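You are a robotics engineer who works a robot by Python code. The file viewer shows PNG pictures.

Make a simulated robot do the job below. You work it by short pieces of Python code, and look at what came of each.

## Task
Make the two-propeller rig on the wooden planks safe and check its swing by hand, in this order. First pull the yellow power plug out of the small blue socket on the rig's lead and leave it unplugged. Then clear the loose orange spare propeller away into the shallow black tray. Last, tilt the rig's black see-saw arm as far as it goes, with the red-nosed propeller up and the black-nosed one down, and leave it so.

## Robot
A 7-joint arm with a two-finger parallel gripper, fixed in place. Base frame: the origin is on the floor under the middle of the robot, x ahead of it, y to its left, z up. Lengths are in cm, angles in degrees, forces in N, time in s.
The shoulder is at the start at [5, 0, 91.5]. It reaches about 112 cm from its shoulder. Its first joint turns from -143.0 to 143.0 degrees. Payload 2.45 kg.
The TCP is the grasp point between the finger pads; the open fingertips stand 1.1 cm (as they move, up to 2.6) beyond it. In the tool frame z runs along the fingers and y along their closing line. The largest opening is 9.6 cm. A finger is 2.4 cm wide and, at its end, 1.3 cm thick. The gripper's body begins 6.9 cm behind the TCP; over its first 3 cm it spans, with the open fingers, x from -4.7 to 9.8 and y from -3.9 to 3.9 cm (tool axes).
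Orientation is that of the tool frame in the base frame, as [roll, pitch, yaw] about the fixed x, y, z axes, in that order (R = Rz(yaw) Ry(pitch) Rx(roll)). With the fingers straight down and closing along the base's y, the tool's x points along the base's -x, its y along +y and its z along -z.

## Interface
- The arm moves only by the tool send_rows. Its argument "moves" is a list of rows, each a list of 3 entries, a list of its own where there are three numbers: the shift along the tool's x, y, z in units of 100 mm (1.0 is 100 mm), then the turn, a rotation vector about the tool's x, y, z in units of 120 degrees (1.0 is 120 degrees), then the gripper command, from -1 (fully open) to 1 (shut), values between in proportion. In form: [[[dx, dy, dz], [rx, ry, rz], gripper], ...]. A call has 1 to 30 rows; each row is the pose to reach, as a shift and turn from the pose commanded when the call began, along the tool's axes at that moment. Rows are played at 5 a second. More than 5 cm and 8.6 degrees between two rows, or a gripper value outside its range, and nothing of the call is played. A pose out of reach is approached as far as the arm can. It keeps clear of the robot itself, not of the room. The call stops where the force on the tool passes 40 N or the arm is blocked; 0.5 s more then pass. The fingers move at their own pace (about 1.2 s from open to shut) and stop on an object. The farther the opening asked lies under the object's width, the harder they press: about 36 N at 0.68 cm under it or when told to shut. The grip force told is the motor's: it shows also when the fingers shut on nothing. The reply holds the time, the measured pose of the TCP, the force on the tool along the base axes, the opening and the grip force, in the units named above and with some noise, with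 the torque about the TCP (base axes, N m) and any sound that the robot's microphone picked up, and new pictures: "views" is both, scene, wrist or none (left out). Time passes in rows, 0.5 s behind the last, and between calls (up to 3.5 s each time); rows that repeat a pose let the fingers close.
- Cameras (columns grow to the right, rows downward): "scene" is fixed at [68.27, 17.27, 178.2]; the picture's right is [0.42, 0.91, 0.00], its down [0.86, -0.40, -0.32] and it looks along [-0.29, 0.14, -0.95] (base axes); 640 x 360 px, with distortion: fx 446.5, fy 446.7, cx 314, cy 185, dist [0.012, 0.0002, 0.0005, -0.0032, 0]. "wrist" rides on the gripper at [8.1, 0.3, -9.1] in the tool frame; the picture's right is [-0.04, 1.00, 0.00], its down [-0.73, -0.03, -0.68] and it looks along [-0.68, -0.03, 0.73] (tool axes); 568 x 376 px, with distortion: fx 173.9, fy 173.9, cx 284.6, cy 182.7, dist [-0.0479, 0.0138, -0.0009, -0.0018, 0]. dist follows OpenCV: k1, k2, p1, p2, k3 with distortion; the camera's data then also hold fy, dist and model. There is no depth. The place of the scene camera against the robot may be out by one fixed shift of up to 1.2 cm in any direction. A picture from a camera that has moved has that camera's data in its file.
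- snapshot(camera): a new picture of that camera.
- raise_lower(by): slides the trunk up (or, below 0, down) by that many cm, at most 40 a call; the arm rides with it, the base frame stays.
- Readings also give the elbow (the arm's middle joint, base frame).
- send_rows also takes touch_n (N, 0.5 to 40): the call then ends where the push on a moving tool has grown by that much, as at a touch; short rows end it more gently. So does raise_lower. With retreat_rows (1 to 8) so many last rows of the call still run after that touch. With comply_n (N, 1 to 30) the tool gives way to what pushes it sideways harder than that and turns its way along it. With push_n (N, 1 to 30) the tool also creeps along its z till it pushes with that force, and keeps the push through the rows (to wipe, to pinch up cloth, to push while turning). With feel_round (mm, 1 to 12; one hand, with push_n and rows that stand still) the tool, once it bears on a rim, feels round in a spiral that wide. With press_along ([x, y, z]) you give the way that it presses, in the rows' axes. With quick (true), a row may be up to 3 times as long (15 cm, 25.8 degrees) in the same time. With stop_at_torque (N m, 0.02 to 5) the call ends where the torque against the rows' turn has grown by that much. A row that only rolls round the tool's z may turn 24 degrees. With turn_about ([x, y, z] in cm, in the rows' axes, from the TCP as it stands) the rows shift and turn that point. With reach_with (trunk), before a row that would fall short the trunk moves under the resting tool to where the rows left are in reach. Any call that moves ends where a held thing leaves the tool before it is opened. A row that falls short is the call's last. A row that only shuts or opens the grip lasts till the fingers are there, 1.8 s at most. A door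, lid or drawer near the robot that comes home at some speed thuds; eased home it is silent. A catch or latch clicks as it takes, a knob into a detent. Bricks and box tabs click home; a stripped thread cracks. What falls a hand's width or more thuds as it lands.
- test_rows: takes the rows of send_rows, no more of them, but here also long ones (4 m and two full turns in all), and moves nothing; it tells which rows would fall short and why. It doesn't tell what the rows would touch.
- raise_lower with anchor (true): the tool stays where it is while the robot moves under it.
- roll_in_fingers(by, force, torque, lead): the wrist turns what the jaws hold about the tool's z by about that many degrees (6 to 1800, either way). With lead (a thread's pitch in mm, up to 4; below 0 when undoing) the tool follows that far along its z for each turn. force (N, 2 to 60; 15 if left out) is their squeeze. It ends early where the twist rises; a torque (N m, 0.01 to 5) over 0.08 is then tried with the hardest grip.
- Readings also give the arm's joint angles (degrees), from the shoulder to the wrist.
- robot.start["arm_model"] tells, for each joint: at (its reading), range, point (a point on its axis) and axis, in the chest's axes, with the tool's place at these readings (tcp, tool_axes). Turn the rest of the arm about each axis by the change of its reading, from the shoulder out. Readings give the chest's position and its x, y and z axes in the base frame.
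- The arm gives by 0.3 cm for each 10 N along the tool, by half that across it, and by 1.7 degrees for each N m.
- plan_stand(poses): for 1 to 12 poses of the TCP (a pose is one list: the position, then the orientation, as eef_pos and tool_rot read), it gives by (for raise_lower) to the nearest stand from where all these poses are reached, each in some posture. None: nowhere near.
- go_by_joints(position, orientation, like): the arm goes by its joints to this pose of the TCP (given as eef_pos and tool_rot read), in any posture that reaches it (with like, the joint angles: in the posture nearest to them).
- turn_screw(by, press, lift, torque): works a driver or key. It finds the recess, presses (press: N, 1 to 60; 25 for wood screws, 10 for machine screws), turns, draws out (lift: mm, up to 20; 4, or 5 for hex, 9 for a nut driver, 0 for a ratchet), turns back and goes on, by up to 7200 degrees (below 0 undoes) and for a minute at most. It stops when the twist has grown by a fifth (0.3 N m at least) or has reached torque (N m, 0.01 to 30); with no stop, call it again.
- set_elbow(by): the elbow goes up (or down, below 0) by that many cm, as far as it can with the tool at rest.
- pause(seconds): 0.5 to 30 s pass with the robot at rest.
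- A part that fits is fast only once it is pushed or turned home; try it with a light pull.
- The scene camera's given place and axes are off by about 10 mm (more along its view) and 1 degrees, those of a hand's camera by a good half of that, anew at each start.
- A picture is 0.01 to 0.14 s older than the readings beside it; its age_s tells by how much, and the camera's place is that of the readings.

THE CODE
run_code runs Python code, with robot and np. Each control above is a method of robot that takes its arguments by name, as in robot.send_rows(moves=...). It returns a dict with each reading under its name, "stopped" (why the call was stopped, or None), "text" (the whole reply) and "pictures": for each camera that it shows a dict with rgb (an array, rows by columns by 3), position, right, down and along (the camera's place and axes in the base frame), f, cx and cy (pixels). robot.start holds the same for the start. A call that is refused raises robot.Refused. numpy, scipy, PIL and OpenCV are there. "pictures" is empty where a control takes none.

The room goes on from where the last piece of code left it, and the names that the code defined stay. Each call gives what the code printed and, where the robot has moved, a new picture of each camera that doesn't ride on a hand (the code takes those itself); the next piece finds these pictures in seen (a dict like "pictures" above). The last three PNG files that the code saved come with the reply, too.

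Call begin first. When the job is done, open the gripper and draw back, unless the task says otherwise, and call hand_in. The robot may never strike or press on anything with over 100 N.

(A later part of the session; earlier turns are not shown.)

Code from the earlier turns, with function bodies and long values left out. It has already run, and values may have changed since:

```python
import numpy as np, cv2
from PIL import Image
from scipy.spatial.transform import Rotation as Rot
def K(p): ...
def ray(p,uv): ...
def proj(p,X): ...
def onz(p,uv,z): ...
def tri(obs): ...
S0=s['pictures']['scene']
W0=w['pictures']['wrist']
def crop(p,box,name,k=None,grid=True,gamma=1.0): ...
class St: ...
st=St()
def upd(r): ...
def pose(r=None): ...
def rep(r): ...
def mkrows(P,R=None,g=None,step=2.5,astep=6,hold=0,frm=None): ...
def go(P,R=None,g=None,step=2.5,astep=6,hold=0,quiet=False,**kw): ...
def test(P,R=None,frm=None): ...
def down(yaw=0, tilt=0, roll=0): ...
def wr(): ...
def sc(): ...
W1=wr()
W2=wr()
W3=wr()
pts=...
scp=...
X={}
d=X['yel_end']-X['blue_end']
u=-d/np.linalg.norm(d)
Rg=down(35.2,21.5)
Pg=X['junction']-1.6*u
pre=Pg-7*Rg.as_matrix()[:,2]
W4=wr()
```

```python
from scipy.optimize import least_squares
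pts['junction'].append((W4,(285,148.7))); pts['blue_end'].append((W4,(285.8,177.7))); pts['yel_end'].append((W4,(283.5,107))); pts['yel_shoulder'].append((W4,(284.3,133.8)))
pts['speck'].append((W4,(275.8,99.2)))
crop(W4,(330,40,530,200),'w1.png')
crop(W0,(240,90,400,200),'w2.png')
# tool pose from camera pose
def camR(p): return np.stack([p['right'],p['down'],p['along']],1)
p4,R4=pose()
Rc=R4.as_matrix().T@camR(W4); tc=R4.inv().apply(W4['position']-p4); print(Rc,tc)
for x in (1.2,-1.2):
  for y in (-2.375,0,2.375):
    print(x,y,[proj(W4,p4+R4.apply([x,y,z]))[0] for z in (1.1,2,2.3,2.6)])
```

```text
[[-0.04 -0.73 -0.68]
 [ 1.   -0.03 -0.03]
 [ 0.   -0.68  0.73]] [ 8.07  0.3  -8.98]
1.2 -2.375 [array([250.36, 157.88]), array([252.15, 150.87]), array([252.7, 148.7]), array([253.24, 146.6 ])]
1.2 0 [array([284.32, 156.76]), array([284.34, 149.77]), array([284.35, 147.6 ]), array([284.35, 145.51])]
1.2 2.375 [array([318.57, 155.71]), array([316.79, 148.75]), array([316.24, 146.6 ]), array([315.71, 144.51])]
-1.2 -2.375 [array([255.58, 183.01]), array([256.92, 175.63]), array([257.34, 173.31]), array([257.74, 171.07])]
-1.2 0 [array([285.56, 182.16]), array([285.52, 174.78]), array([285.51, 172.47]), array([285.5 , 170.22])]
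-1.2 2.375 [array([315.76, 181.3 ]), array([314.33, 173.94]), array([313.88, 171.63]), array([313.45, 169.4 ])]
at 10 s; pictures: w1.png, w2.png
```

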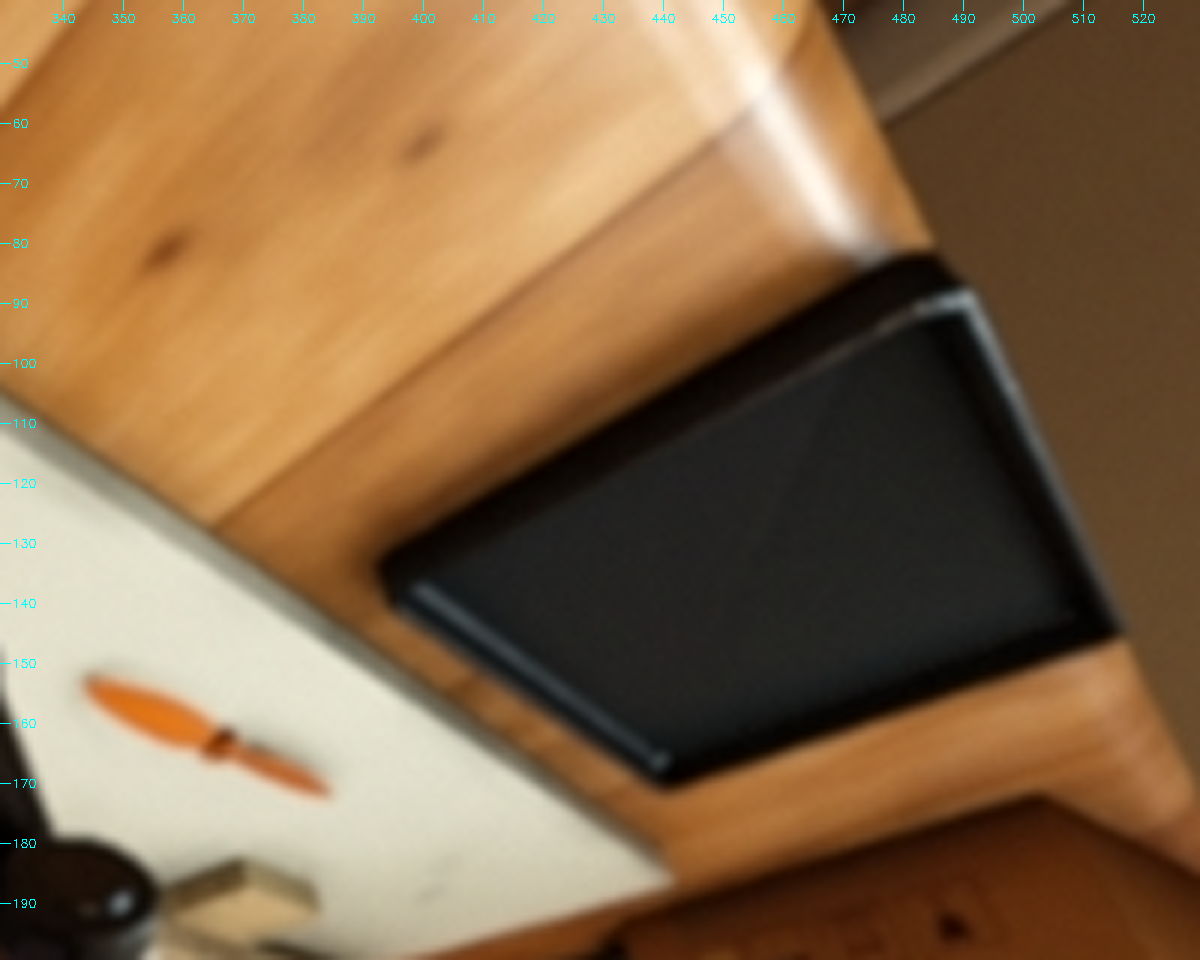

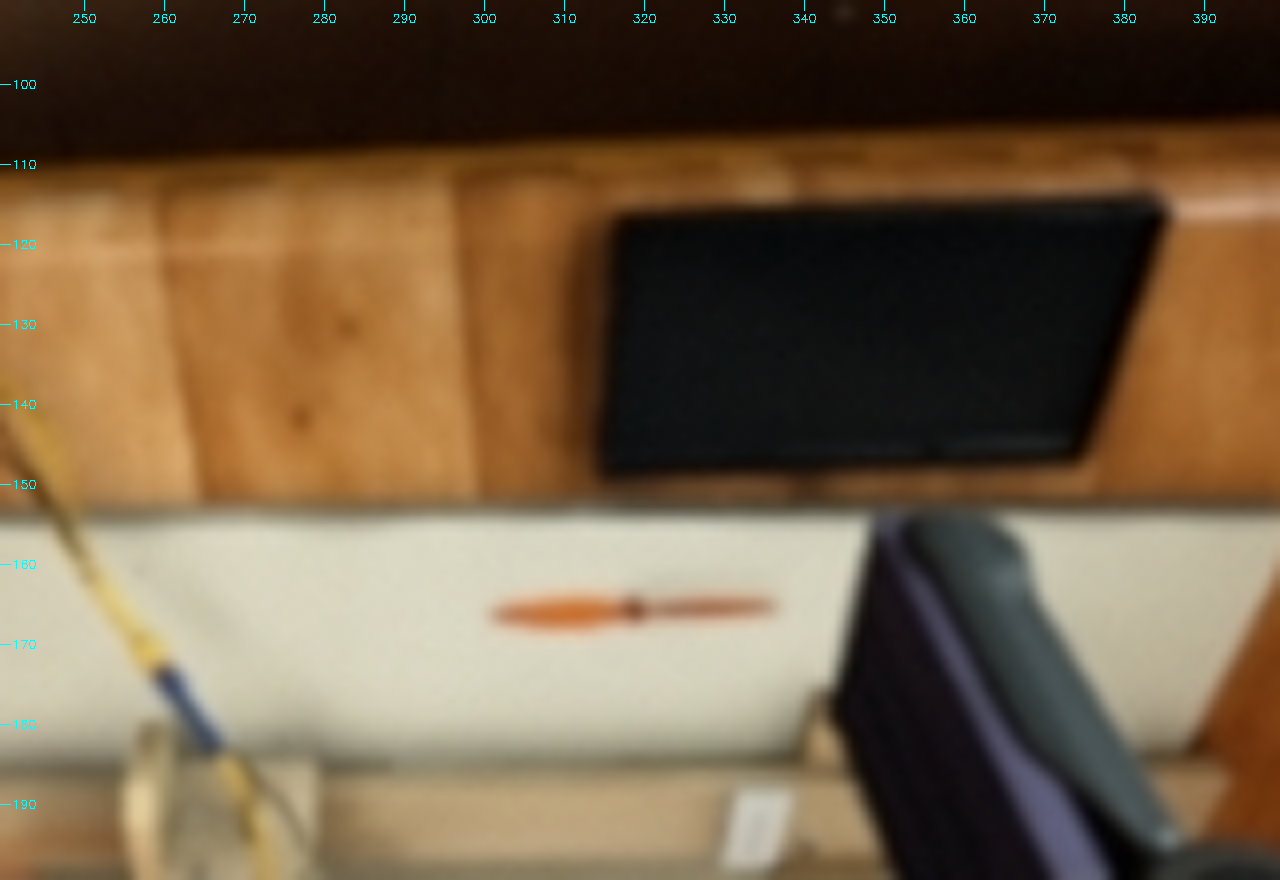

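```python
pts['knot1'].append((W4,(357,81.3))); pts['knot2'].append((W4,(399.5,63.7))); pts['hub'].append((W4,(366,163.5))); pts['tipL'].append((W4,(343.3,153.3)))
pts['knot1'].append((W0,(277.3,141.8))); pts['knot2'].append((W0,(283,130.3))); pts['hub'].append((W0,(318.8,165.6))); pts['tipL'].append((W0,(300.8,166.2)))
pts['junction'].append((W0,(259.8,173))); pts['blue_end'].append((W0,(266.3,183.3)))
pts['tipR']=[(W0,(336.7,165)),(W4,(384.7,171.8)),(W1,(399.5,153.3))]
tcn=np.array([8.1,0.3,-9.1])
def fix(p,c):
    R=camR(p); R2=R@Rot.from_rotvec(c[3:],degrees=True).as_matrix()
    q=dict(p); q['position']=np.array(p['position'])+R@c[:3]; q['right'],q['down'],q['along']=R2.T; return q
toolcam=dict(W4); toolcam['position']=tcn; toolcam['right'],toolcam['down'],toolcam['along']=Rc.T
# finger tip corners (tool frame x,y), z unknown per opening
fing=[((1.2,-2.375),0,(249.5,146.5)),((1.2,2.375),0,(312.3,145.5)),((-1.2,-2.375),0,(254,171)),((-1.2,2.375),0,(310.7,170)),
      ((1.2,-4.8),1,(213.5,159.5)),((1.2,4.8),1,(349,154.7)),((-1.2,-4.8),1,(222.7,182.5)),((-1.2,4.8),1,(343.5,179))]
def BA():
    names=list(pts); x0=np.r_[np.zeros(6),2.4,1.1,np.concatenate([tri(pts[n])[0] for n in names])]
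    def res(x):
        c=x[:6]; o=[c[:3]/0.4,c[3:]/0.5,[(x[6]-2.3)/0.3,(x[7]-1.1)/0.1]]
        for i,n in enumerate(names):
            for p,uv in pts[n]: o.append((proj(fix(p,c),x[8+3*i:11+3*i])[0]-uv)/1.0)
        tcam=fix(toolcam,c)
        for (a,b),k,uv in fing: o.append((proj(tcam,[a,b,x[6+k]])[0]-uv)/np.array([1.0,2.0]))
        return np.concatenate(o)
    s_=least_squares(res,x0,loss='soft_l1'); x=s_.x
    print('cal',x[:8],'rms',np.sqrt(np.mean(s_.fun**2))); print(s_.fun[-16:])
    return x[:6],{n:x[8+3*i:11+3*i] for i,n in enumerate(names)}
cal,X=BA()
for n in X: print(n,X[n],np.array([proj(fix(p,cal),X[n])[0]-uv for p,uv in pts[n]]).ravel())
d=X['yel_end']-X['blue_end']; u=-d/np.linalg.norm(d); print(u,np.degrees(np.arctan2(u[1],u[0])),np.degrees(np.arcsin(u[2])))
for n in ['junction','blue_end','yel_end','yel_shoulder','axletip']: print(n,R4.inv().apply(X[n]-p4))
```

```text
cal [ 0.37 -0.19 -0.   -0.87 -0.49 -0.17  2.38  1.09] rms 0.48362771752662886
[ 0.25  0.4   0.3  -0.11  0.81  0.26  0.02  0.   -0.14 -0.57  0.51 -0.22
  0.24  0.09 -0.43  0.32]
junction [54.06 32.51 82.54] [ 0.65  0.47 -0.1  -0.02  0.28 -0.38 -0.18 -0.05 -0.39  0.09]
blue_end [57.26 34.66 84.03] [ 0.47  0.54 -0.7  -0.41 -0.01 -0.25 -0.26  0.09  0.71  0.21]
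yel_end [50.64 30.14 81.08] [ 1.52  1.42 -0.75 -0.13  0.72  0.29 -0.45 -0.43]
yel_shoulder [52.92 31.67 81.83] [ 0.69  0.01 -0.21 -0.34  0.07 -0.98 -0.4   0.51]
axletip [55.92 34.6  91.77] [ 0.46  1.47 -0.42 -0.45 -0.14 -0.28]
knot1 [47.64 38.15 74.89] [ 0.59  0.31 -0.37 -0.48  0.11 -0.1  -0.29  0.09 -0.54  0.05]
knot2 [43.87 40.24 74.86] [ 0.39  0.71 -0.25 -0.47 -0.16  0.04  0.01 -0.19 -0.33  0.39]
speck [53.59 30.98 76.59] [-0.18 -0.66  0.02 -0.15 -0.22  0.34]
hub [56.47 52.04 76.73] [ 0.35  0.54 -0.43 -0.94 -0.4   0.17 -0.21  0.29]
tipL [56.44 45.8  76.77] [-0.41  0.44  0.06 -0.59 -0.14  0.14  0.22 -0.03 -0.28  0.19]
tipR [56.21 58.12 76.79] [-0.32 -0.09 -0.16  0.01  0.3  -0.04]
[0.77 0.53 0.35] 34.40205086307359 20.19725973185011
junction [-1.79  0.13  6.8 ]
blue_end [-5.93  0.04  6.82]
yel_end [2.61 0.16 6.66]
yel_shoulder [-0.22  0.1   6.95]
axletip [-7.69  0.72 -0.81]
at 10 s; pictures: none, as the robot has not moved
```

```python
Rg=down(34.6,20.8); M=Rg.as_matrix(); u=-M[:,0]
Pg=X['junction']-1.55*u-1.6*M[:,2]
print(Pg)
r=go(Pg-2.5*M[:,2],Rg,g=0.4,step=1.0,hold=3,touch_n=5)
r=go(Pg,Rg,step=0.6,hold=3,touch_n=4)
W5=fix(wr(),cal); crop(W5,(220,80,350,230),'w2.png',gamma=0.7)
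p5,R5=pose()
for n in ['junction','blue_end','yel_end','yel_shoulder']: print(n,proj(W5,X[n]),R5.inv().apply(X[n]-p5))
crop(sc(),(280,170,420,290),'s.png',gamma=0.7)
```

```text
[52.4  31.36 83.49]
t 11.3 pos [51.74, 30.91, 85.8] rot [179.9, 21.0, -145.4] F [-0.9, -0.3, 0.3] T [0.01, -0.02, 0.01] gap 2.84 gf 0.1 stop None
   J [-36.6, 11.9, 6.3, 28.4, -39.4, 3.9, 30.1] elbow [35.94, 17.27, 129.17] trunk [-57.5, 6.5]
    mean force: [0.01, 0.05, 0.11] | joints allow a turn about the tool's z of: [220.0, -220.0]
t 13.1 pos [52.36, 31.37, 83.43] rot [179.8, 21.0, -145.4] F [0.1, -0.3, -0.1] T [0.0, 0.01, -0.02] gap 2.84 gf 0.2 stop None
   J [-36.2, 13.1, 5.3, 28.0, -38.7, 3.0, 30.7] elbow [37.0, 18.71, 127.54] trunk [-57.5, 6.5]
    mean force: [-0.13, -0.3, -0.3] | joints allow a turn about the tool's z of: [220.0, -220.0]
junction [[283.8  181.47]] [-1.59 -0.03  1.56]
blue_end [[285.35 211.94]] [-5.72 -0.07  1.56]
yel_end [[280.33 133.28]] [ 2.81 -0.05  1.44]
yel_shoulder [[282.3 165.2]] [-0.01 -0.08  1.71]
at 13 s; pictures: scene, w2.png, s.png
```

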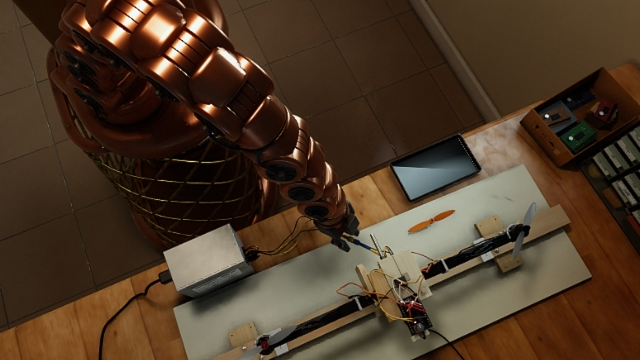

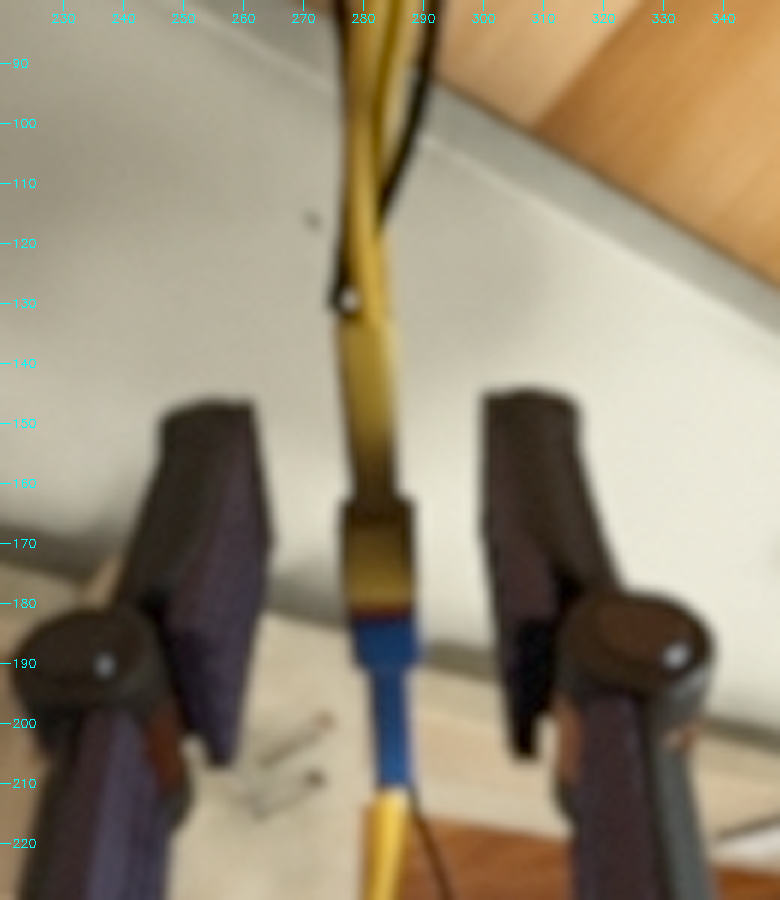

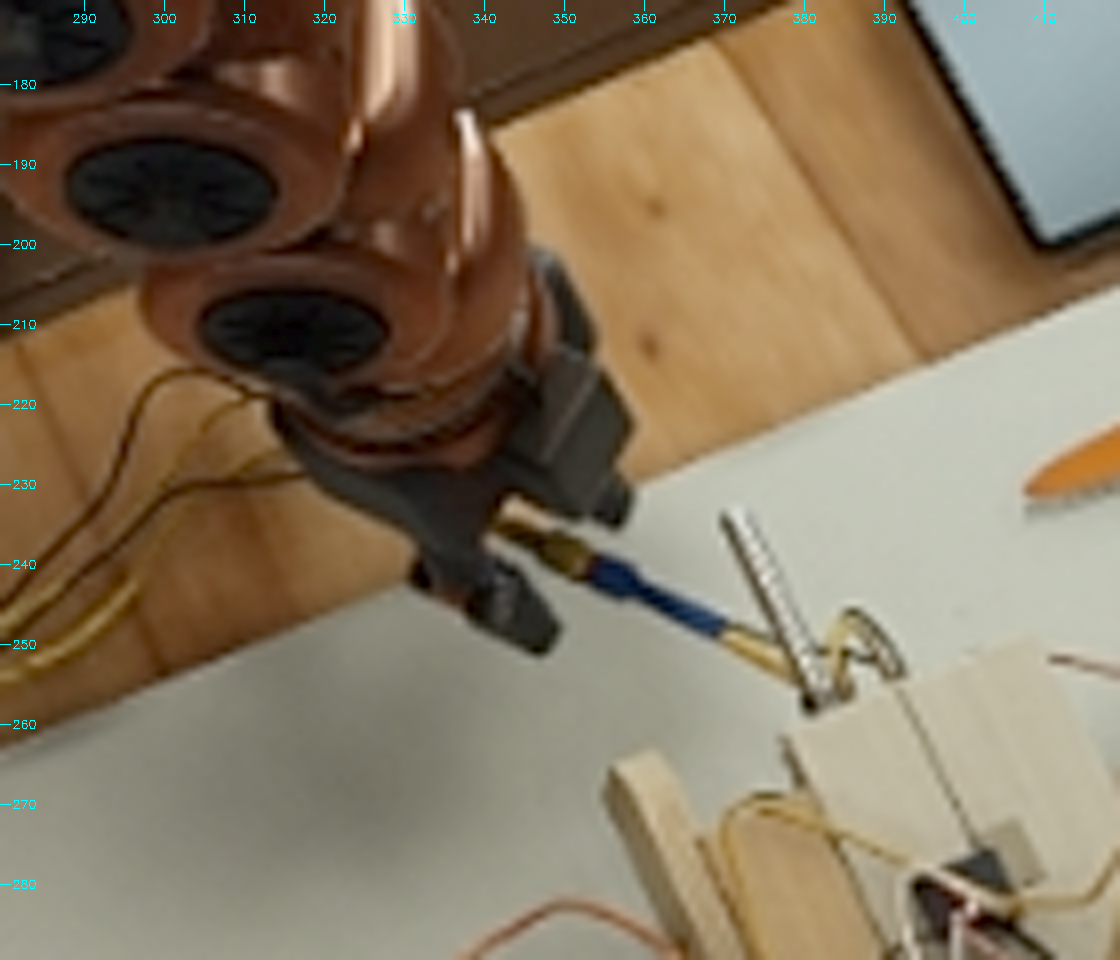

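```python
def grip(g,n=3,**kw):
    g0=st.g; st.g=g
    rows=[[[0,0,0],[0,0,0],float(g)]]*n
    r=upd(robot.send_rows(moves=rows,**kw)); rep(r); return r
def gfor(gap): return 1-2*gap/9.6
r=grip(gfor(1.4)); r=grip(1.0,4)
W6=fix(wr(),cal); crop(W6,(220,80,350,230),'w2.png',gamma=0.7)
```

```text
t 14.3 pos [52.36, 31.39, 83.42] rot [179.9, 21.0, -145.4] F [0.8, -0.7, 1.0] T [0.03, -0.01, 0.03] gap 1.35 gf 0.0 stop None
   J [-36.3, 13.1, 5.3, 28.0, -38.7, 3.0, 30.7] elbow [37.0, 18.71, 127.54] trunk [-57.5, 6.5]
    mean force: [0.0, -0.11, -0.05] | joints allow a turn about the tool's z of: [220.0, -220.0]
t 15.7 pos [52.37, 31.41, 83.41] rot [179.9, 21.0, -145.4] F [0.1, -0.1, 0.0] T [0.0, 0.0, 0.02] gap 1.09 gf 35.6 stop None
   J [-36.3, 13.2, 5.3, 28.0, -38.7, 3.0, 30.7] elbow [37.0, 18.71, 127.54] trunk [-57.5, 6.5]
    mean force: [0.18, 0.1, -0.03] | joints allow a turn about the tool's z of: [220.0, -220.0]
at 16 s; pictures: scene, w2.png
```

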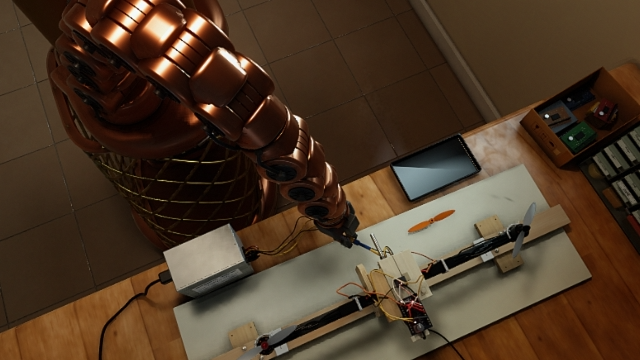

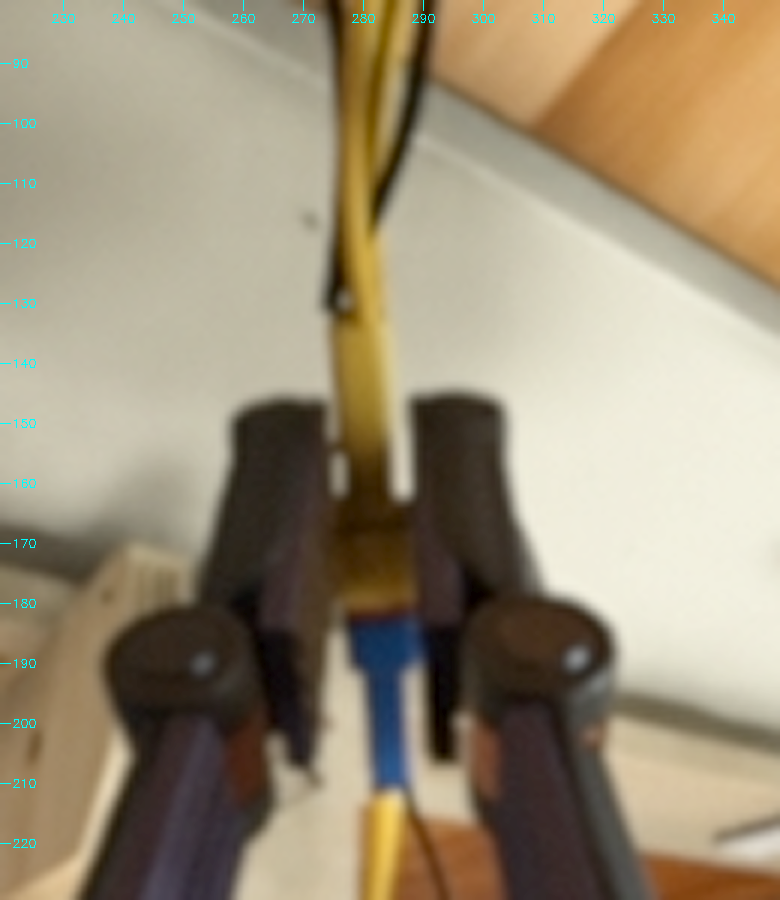

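```python
for i in range(3):
    r=upd(robot.send_rows(moves=[[[0.01*k,0,0],[0,0,0],1.0] for k in (1,2,3,4,4,4)])); rep(r)
    if r['stopped']: break
W7=fix(wr(),cal); crop(W7,(220,80,350,230),'w2.png',gamma=0.7)
crop(sc(),(280,170,420,290),'s.png',gamma=0.7)
```

```text
t 17.0 pos [52.24, 31.08, 83.32] rot [179.9, 21.2, -145.4] F [3.4, 1.8, 3.1] T [0.08, -0.12, -0.03] gap 1.09 gf 36.4 stop None
   J [-35.7, 13.0, 4.6, 28.3, -38.4, 2.6, 31.2] elbow [36.76, 18.72, 127.33] trunk [-57.5, 6.5]
    mean force: [3.15, 1.76, 3.21] | joints allow a turn about the tool's z of: [230.0, -220.0]
t 18.3 pos [51.89, 30.86, 83.29] rot [-180.0, 21.5, -145.3] F [6.7, 2.5, 5.4] T [0.14, -0.2, -0.03] gap 1.09 gf 36.2 stop None
   J [-35.3, 12.9, 3.9, 28.5, -38.1, 2.2, 31.6] elbow [36.58, 18.85, 127.16] trunk [-57.5, 6.5]
    mean force: [5.99, 2.58, 5.29] | joints allow a turn about the tool's z of: [230.0, -230.0]
t 19.6 pos [51.76, 30.83, 83.27] rot [179.9, 21.6, -145.4] F [6.2, 3.0, 4.9] T [0.19, -0.27, 0.0] gap 1.09 gf 35.2 stop None
   J [-34.9, 12.9, 3.4, 28.8, -37.8, 1.8, 32.0] elbow [36.34, 18.87, 127.3] trunk [-57.5, 6.5]
    mean force: [5.8, 3.28, 5.17] | joints allow a turn about the tool's z of: [230.0, -230.0]
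at 20 s; pictures: scene, w2.png, s.png
```

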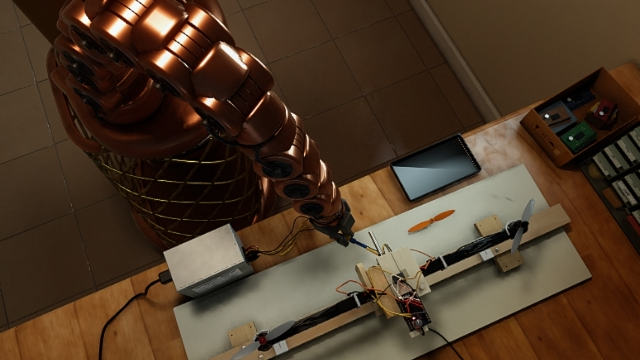

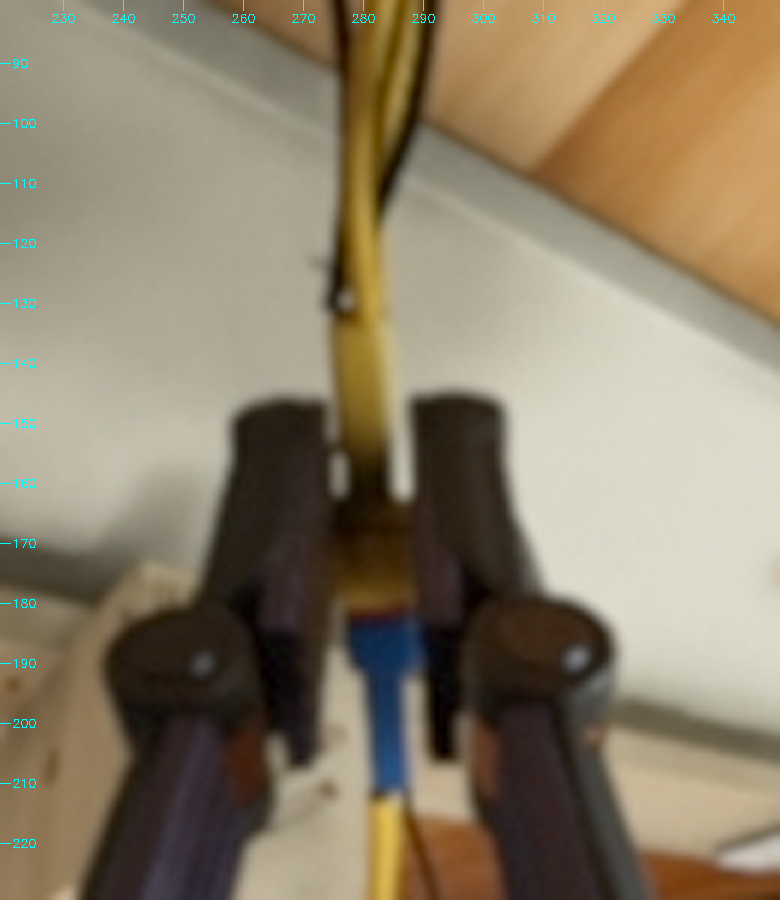

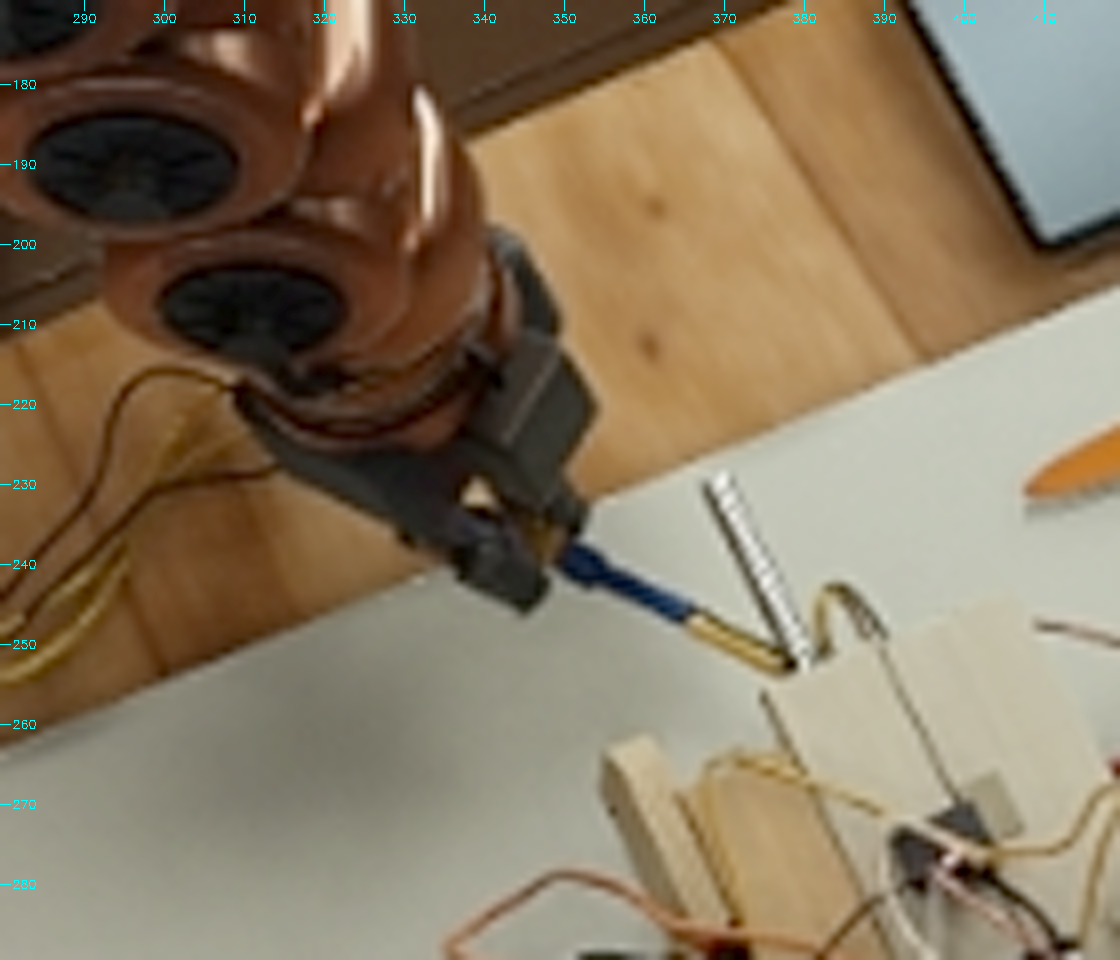

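```python
S1=sc()
def flow(A,B,pl,h=7):
    a=cv2.cvtColor(A['rgb'],cv2.COLOR_RGB2GRAY); b=cv2.cvtColor(B['rgb'],cv2.COLOR_RGB2GRAY)
    b=np.clip(b*(a[250:,200:].mean()/b[250:,200:].mean()),0,255).astype(np.uint8)
    P=np.array(list(pl.values()),np.float32).reshape(-1,1,2)
    Q,s_,e=cv2.calcOpticalFlowPyrLK(a,b,P,None,winSize=(2*h+1,2*h+1),maxLevel=2)
    for n,p,q in zip(pl,P,Q): print(n,p[0],(q-p)[0])
marks={'plankR':(566,213),'footRnear':(490,218),'footRfar':(515,267),'footLnear':(238,330),'labelR':(487,257),'labelL':(281,349),'brace':(360,266),'top':(409,252),'board':(588,276),'boardL':(175,308),'blacknose':(526,229),'rednose':(265,345),'psu':(229,224),'hub':(432,220),'tray':(410,199)}
flow(S0,S1,marks)
a=S0['rgb'][190:360,200:600]; b=S1['rgb'][190:360,200:600]
Image.fromarray(cv2.resize(np.vstack([a,b]),None,fx=4,fy=4,interpolation=cv2.INTER_CUBIC)).save('s.png')
crop(W6,(0,0,568,300),'w1.png',k=3,gamma=.8);crop(W7,(0,0,568,300),'w2.png',k=3,gamma=.8)
```

```text
plankR [566. 213.] [1.46 1.09]
footRnear [490. 218.] [1.43 2.61]
footRfar [515. 267.] [-0.24 -0.54]
footLnear [238. 330.] [ 0.12 -0.43]
labelR [487. 257.] [-0.56 -2.18]
labelL [281. 349.] [-1.33 -2.69]
brace [360. 266.] [-1.26 -2.07]
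top [409. 252.] [ 0.61 -2.51]
board [588. 276.] [ 0.16 -0.03]
boardL [175. 308.] [-0.12 -0.09]
blacknose [526. 229.] [-1.64 -3.91]
rednose [265. 345.] [-1.78 -4.3 ]
psu [229. 224.] [-0.06  0.4 ]
hub [432. 220.] [0.09 0.01]
tray [410. 199.] [-0.02 -0.02]
at 24 s; pictures: s.png, w1.png, w2.png
```

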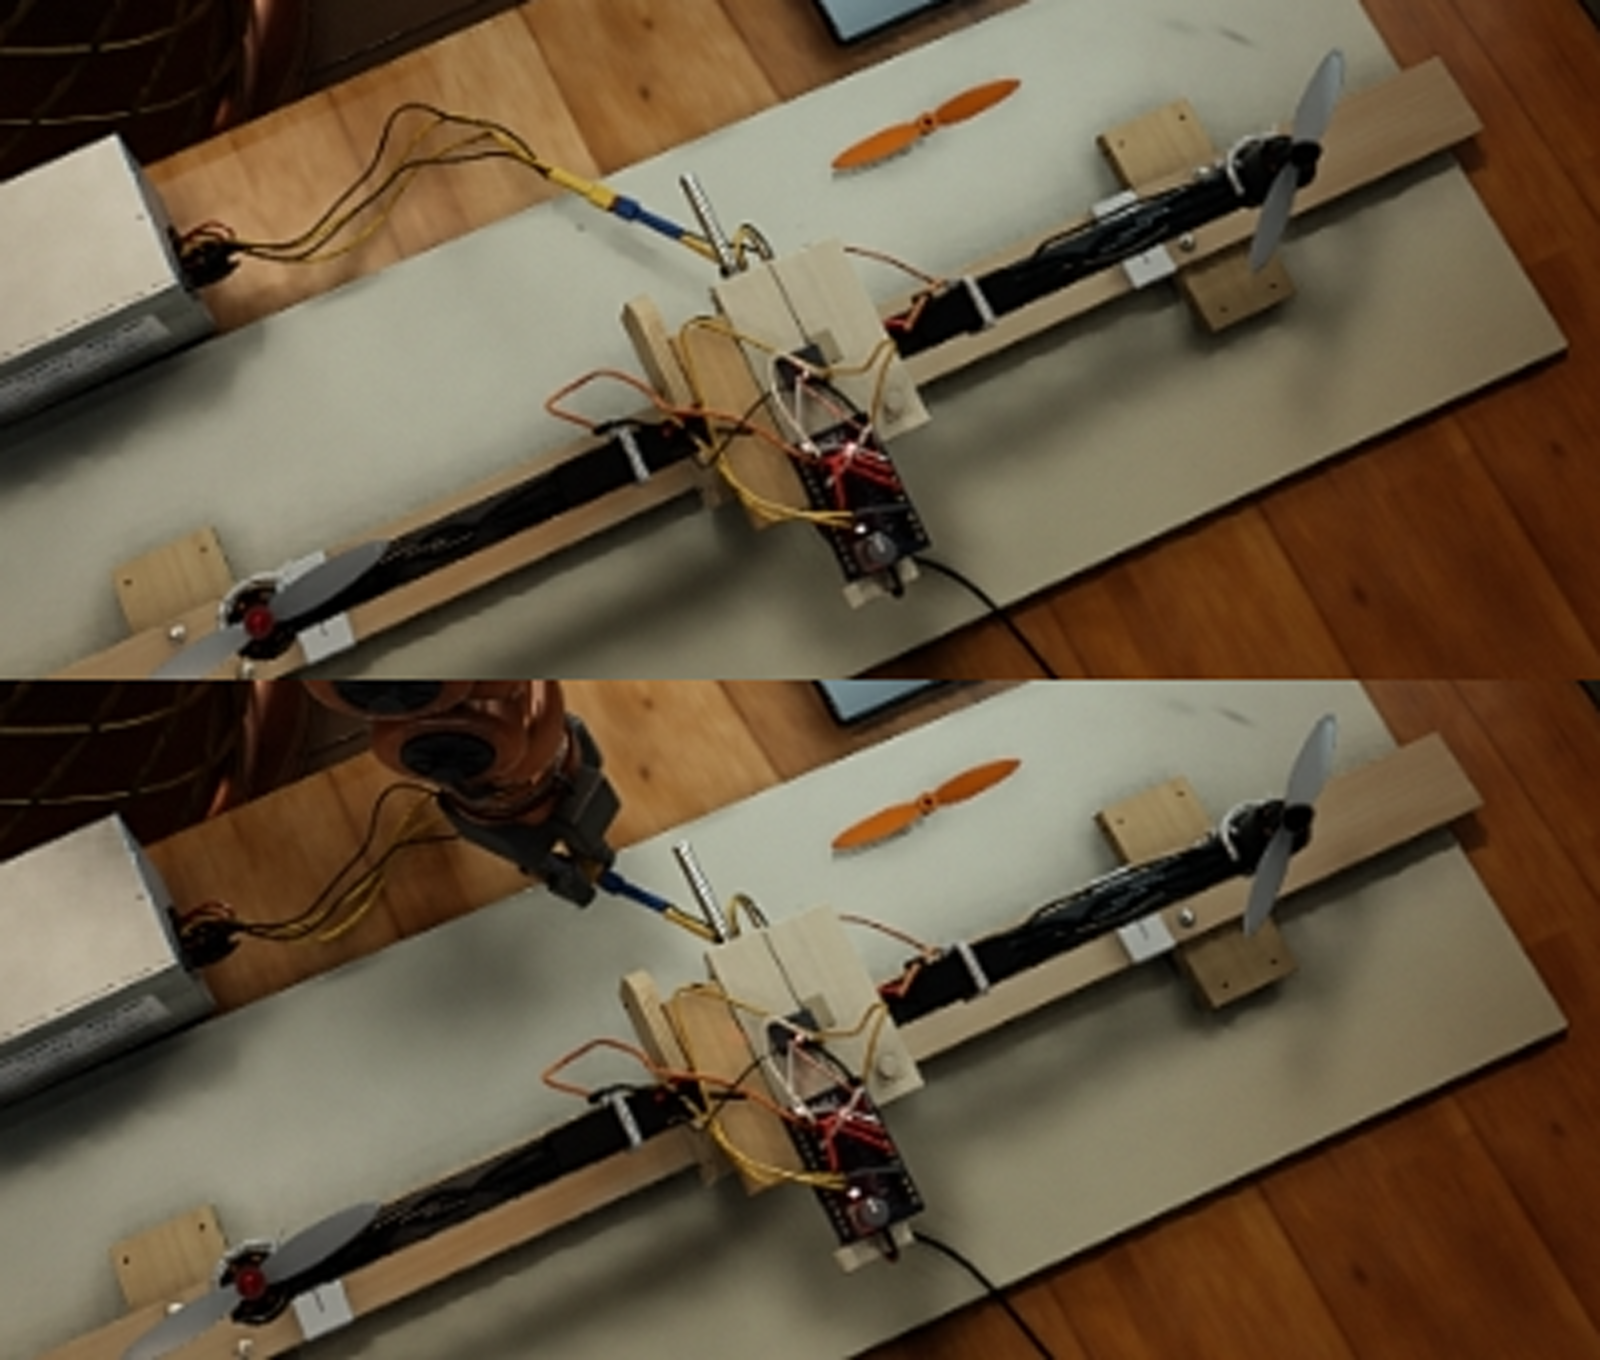

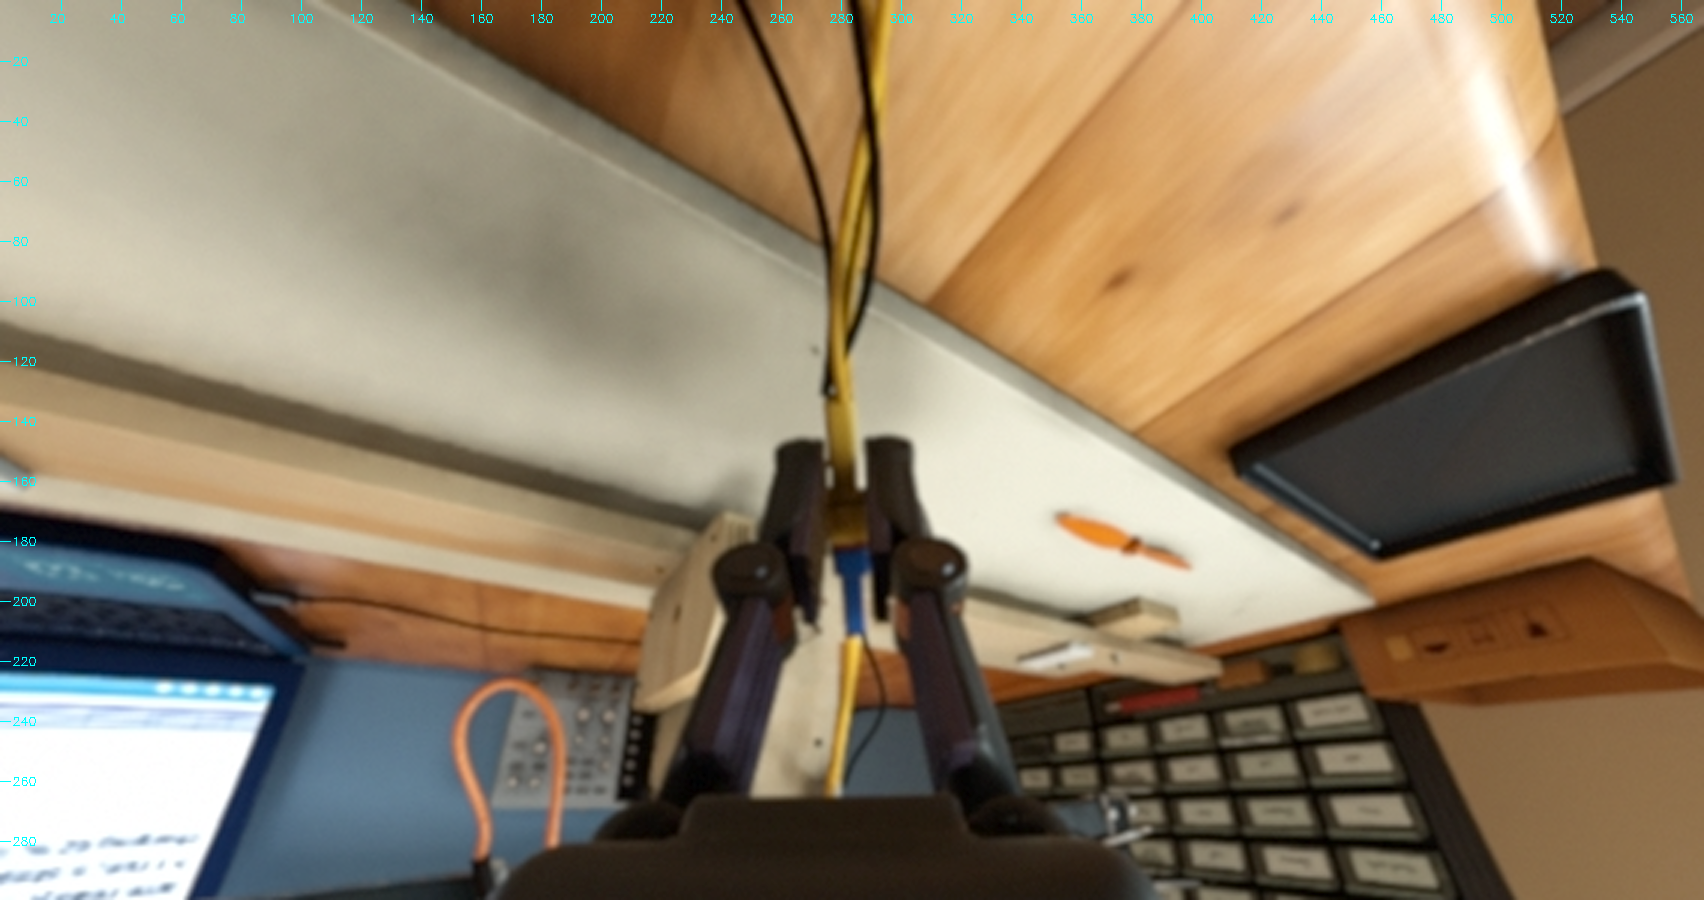

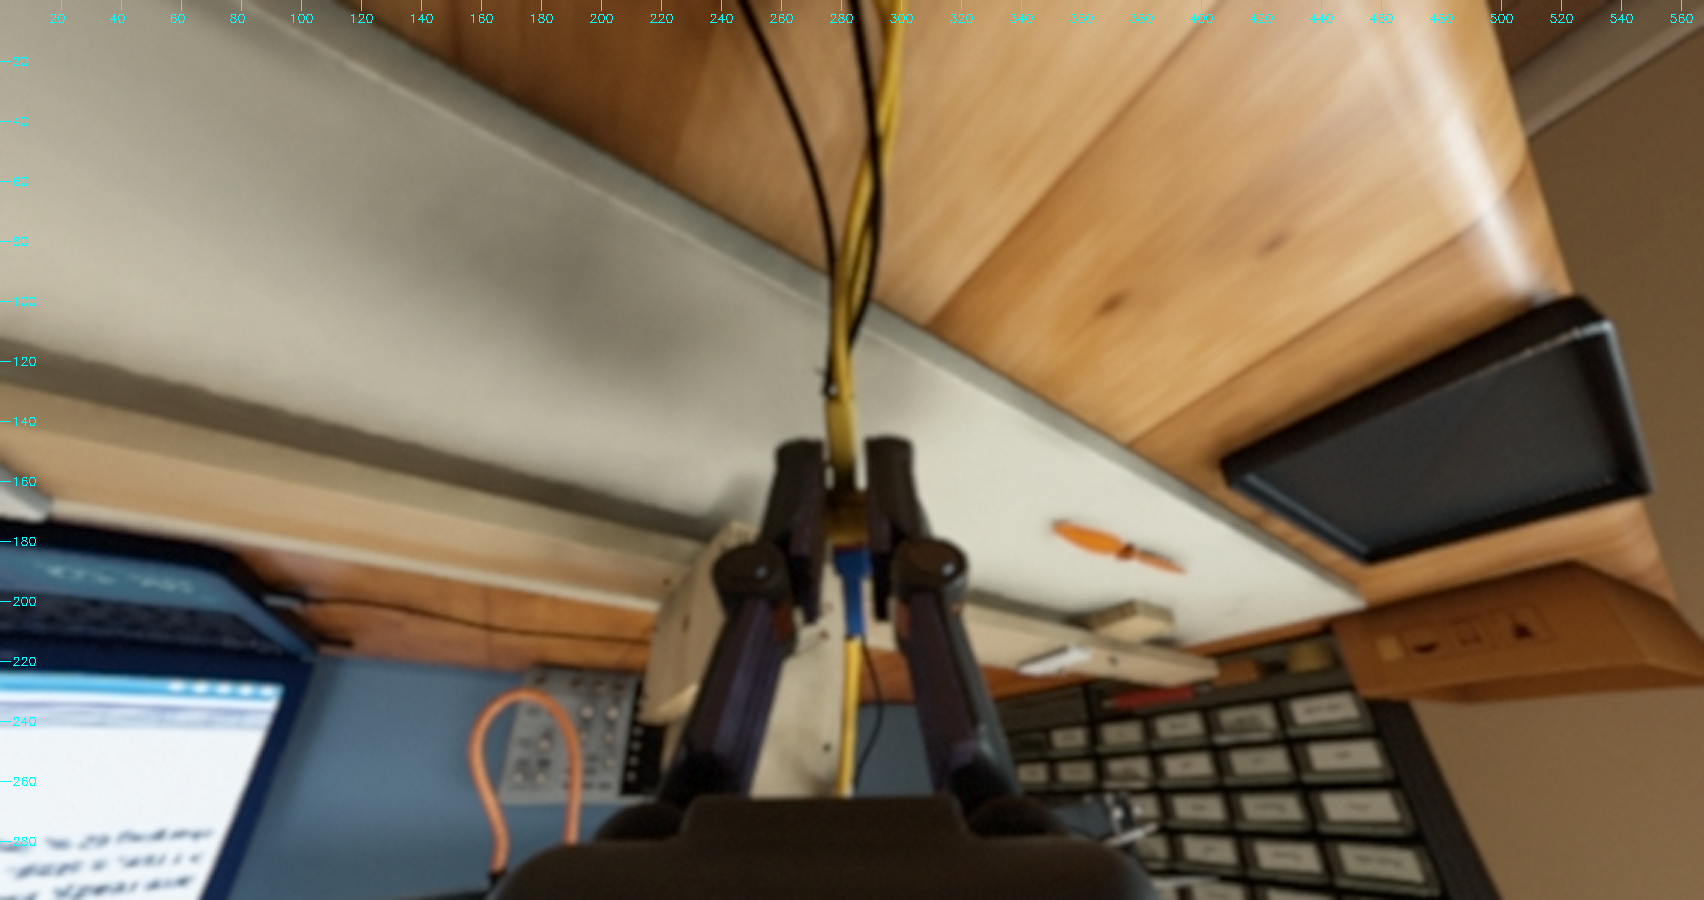

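```python
log=[]
def mf(r):
    import re
    m=re.search(r'mean force: \[([^\]]*)\]',r['text']); 
    return np.array([float(x) for x in m.group(1).split(',')]) if m else np.array(r['contact_force'])
def show(r):
    p,R=pose(r); F=mf(r); T=np.array(r['wrist_torque'])
    print('p',p,'rot',r['tool_rot'],'F',F,'Ftool',R.inv().apply(F),'Ttool',R.inv().apply(T),'gap',r['finger_gap'],r['stopped'])
    log.append((p,R,F,T))
for i in range(4):
    r=upd(robot.send_rows(moves=[[[-0.01*k,0,0],[0,0,0],1.0] for k in (1,2,3,3,3,3)])); show(r)
S2=sc(); flow(S0,S2,marks)
crop(S2,(280,170,420,290),'s.png',gamma=0.7)
for n,o in {'footR':[(W1,(403,169)),(W0,(342,175.5))],'footL':[(W1,(155,174.5))]}.items():
    print(n,[onz(fix(p,cal),uv,76.4) for p,uv in o])
crop(W1,(130,150,490,270),'w1.png')
```

```text
p [51.82 30.91 83.2 ] rot [179.9, 21.4, -145.4] F [6.41 2.01 4.56] Ftool [-7.64 -1.98 -1.91] Ttool [ 0.05 -0.16  0.07] gap 1.11 None
p [52.08 30.94 83.31] rot [179.9, 21.1, -145.5] F [3.43 0.82 2.79] Ftool [-4.07 -1.26 -1.42] Ttool [ 0.01 -0.11  0.01] gap 1.11 None
p [52.2  31.2  83.42] rot [179.8, 20.9, -145.5] F [ 0.25 -0.06  0.15] Ftool [-0.21 -0.19 -0.08] Ttool [-0.03 -0.01  0.01] gap 1.11 None
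p [52.41 31.37 83.39] rot [179.8, 20.7, -145.5] F [-1.93 -1.24 -0.21] Ftool [ 2.22  0.07 -0.61] Ttool [-0.03  0.1   0.02] gap 1.11 None
plankR [566. 213.] [0.85 1.33]
footRnear [490. 218.] [1.3  2.47]
footRfar [515. 267.] [-0.45 -0.49]
footLnear [238. 330.] [-0.08 -0.22]
labelR [487. 257.] [-0.45 -0.55]
labelL [281. 349.] [-0.38 -0.37]
brace [360. 266.] [-1.7  -2.63]
top [409. 252.] [ 0.35 -0.34]
board [588. 276.] [ 0.17 -0.05]
boardL [175. 308.] [-0.15 -0.08]
blacknose [526. 229.] [-0.43 -0.68]
rednose [265. 345.] [-0.23 -0.3 ]
psu [229. 224.] [0.04 0.59]
hub [432. 220.] [0.08 0.01]
tray [410. 199.] [-0.03 -0.03]
footR [array([61.13, 61.12, 76.4 ]), array([61.5 , 61.12, 76.4 ])]
footL [array([60.68, -0.73, 76.4 ])]
at 33 s; pictures: scene, s.png, w1.png
```

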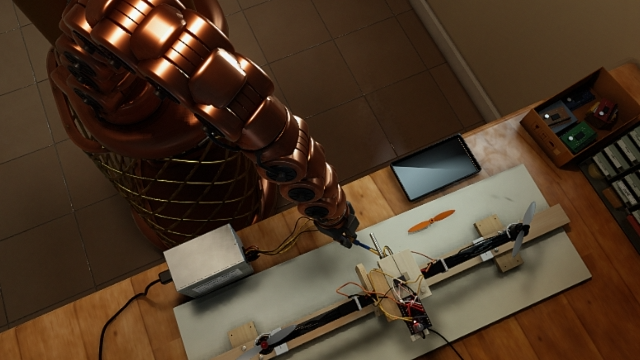

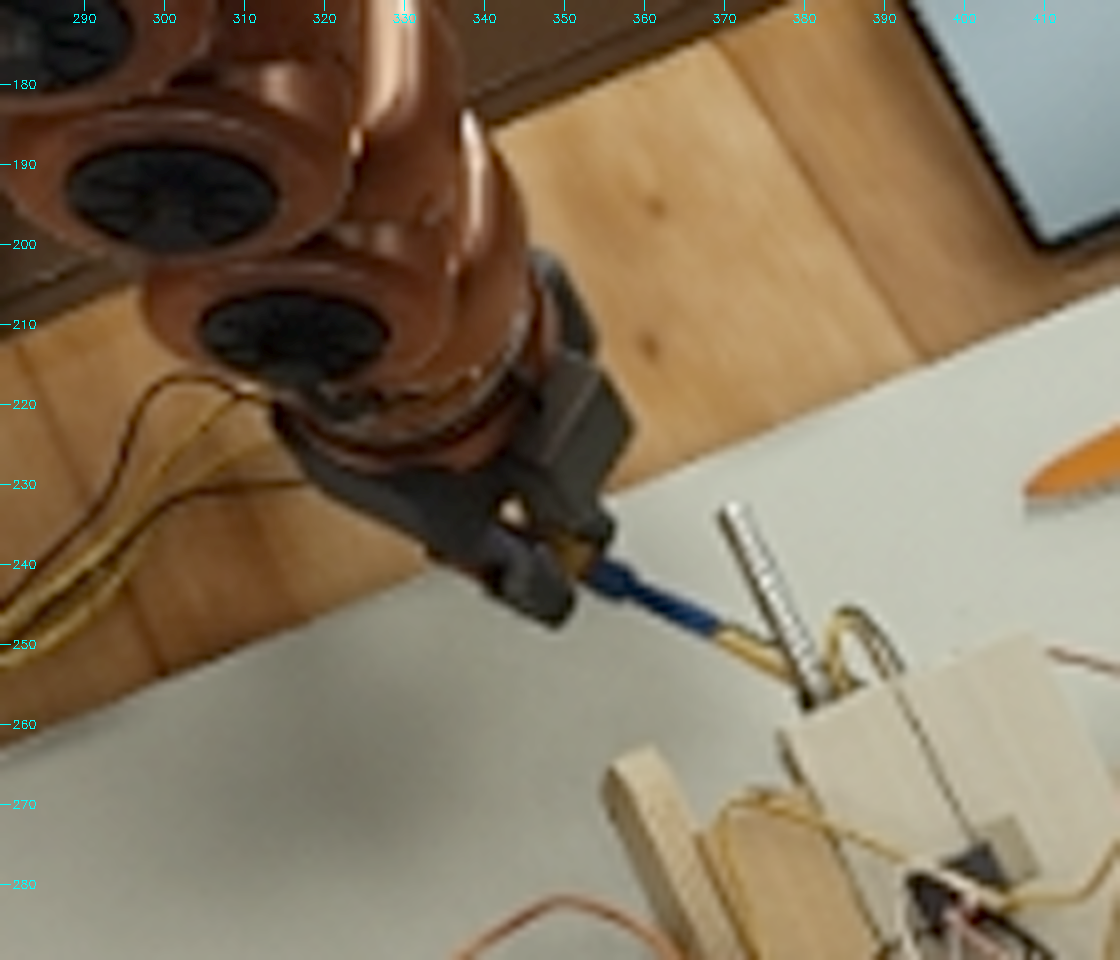

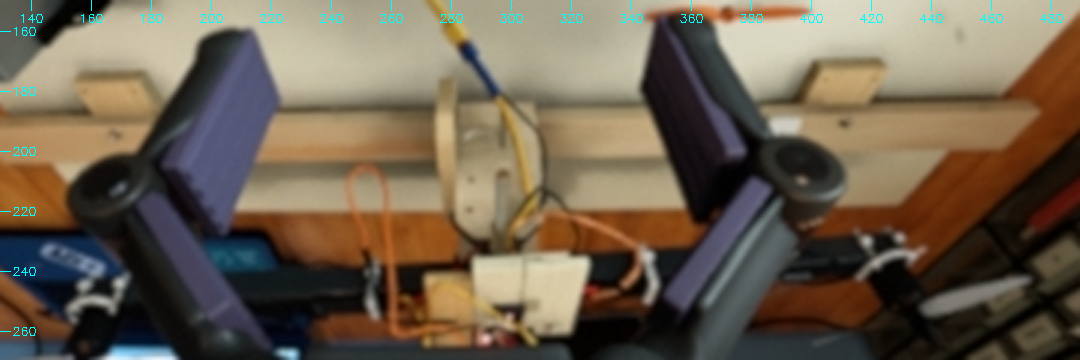

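```python
def rel(d=(0,0,0),rv=(0,0,0),n=3,hold=3,**kw):
    d=np.array(d,float);rv=np.array(rv,float)
    rows=[[list(d*i/n/10),list(rv*i/n/120),float(st.g)] for i in range(1,n+1)]
    rows+=[rows[-1]]*hold
    r=upd(robot.send_rows(moves=rows,**kw)); show(r); return r
r=rel((0.25,0,0))
print('y');r=rel((0,-0.4,0)); r=rel((0,-0.4,0))
Sy=sc(); Wy=fix(wr(),cal)
r=rel((0,0.8,0))
print('z');r=rel((0,0,-0.4)); r=rel((0,0,-0.4))
Sz=sc(); Wz=fix(wr(),cal)
r=rel((0,0,0.8))
flow(S0,Sy,{k:marks[k] for k in ['blacknose','rednose']});flow(S0,Sz,{k:marks[k] for k in ['blacknose','rednose']})
def tile(ps,box,name,k,gamma=.8):
    x0,y0,x1,y1=box
    im=np.hstack([p['rgb'][y0:y1,x0:x1] for p in ps]); im=cv2.resize(im,None,fx=k,fy=k,interpolation=cv2.INTER_CUBIC)
    Image.fromarray((255*(im/255.)**gamma).astype(np.uint8)).save(name)
tile([W6,Wy,Wz],(245,110,325,270),'w1.png',6); tile([S2,Sy,Sz],(330,215,410,280),'s.png',7)
print(tri([(fix(W1,cal),(308,217)),(fix(W2,cal),(326,223)),(fix(W4,cal),(278,227))]))
```

```text
p [52.19 31.14 83.44] rot [179.9, 20.7, -145.5] F [-0.46 -0.29  0.43] Ftool [ 0.36  0.02 -0.59] Ttool [0.02 0.06 0.05] gap 1.11 None
y
p [52.49 30.8  83.25] rot [179.8, 20.7, -145.5] F [-0.24 -0.34 -0.51] Ftool [ 0.55 -0.15  0.34] Ttool [-0.01  0.05  0.  ] gap 1.11 None
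p [52.65 30.48 83.32] rot [179.8, 20.7, -145.5] F [-0.84  0.25 -0.11] Ftool [ 0.55  0.68 -0.09] Ttool [-0.04  0.07  0.07] gap 1.11 None
p [52.14 31.18 83.38] rot [179.8, 20.8, -145.5] F [-0.55  0.23  0.05] Ftool [ 0.28  0.5  -0.16] Ttool [ 0.02  0.04 -0.02] gap 1.11 None
z
p [51.91 31.05 83.57] rot [179.9, 20.9, -145.4] F [-1.98 -1.02 -1.99] Ftool [2.77 0.28 1.07] Ttool [ 0.01  0.08 -0.03] gap 1.11 None
p [52.02 31.1  84.18] rot [179.8, 20.7, -145.3] F [-2.49 -0.77 -2.06] Ftool [3.05 0.78 1.05] Ttool [-0.05  0.1  -0.04] gap 1.11 None
p [52.23 31.33 83.38] rot [179.9, 20.9, -145.4] F [-0.74 -0.37 -0.97] Ftool [1.11 0.11 0.61] Ttool [ 0.01  0.03 -0.  ] gap 1.11 None
blacknose [526. 229.] [-0.43 -0.67]
rednose [265. 345.] [-0.22 -0.29]
blacknose [526. 229.] [-0.4  -0.66]
rednose [265. 345.] [-0.22 -0.28]
(array([62.51, 36.82, 88.9 ]), array([0.15, 0.16, 0.03]))
at 42 s; pictures: scene, w1.png, s.png
```

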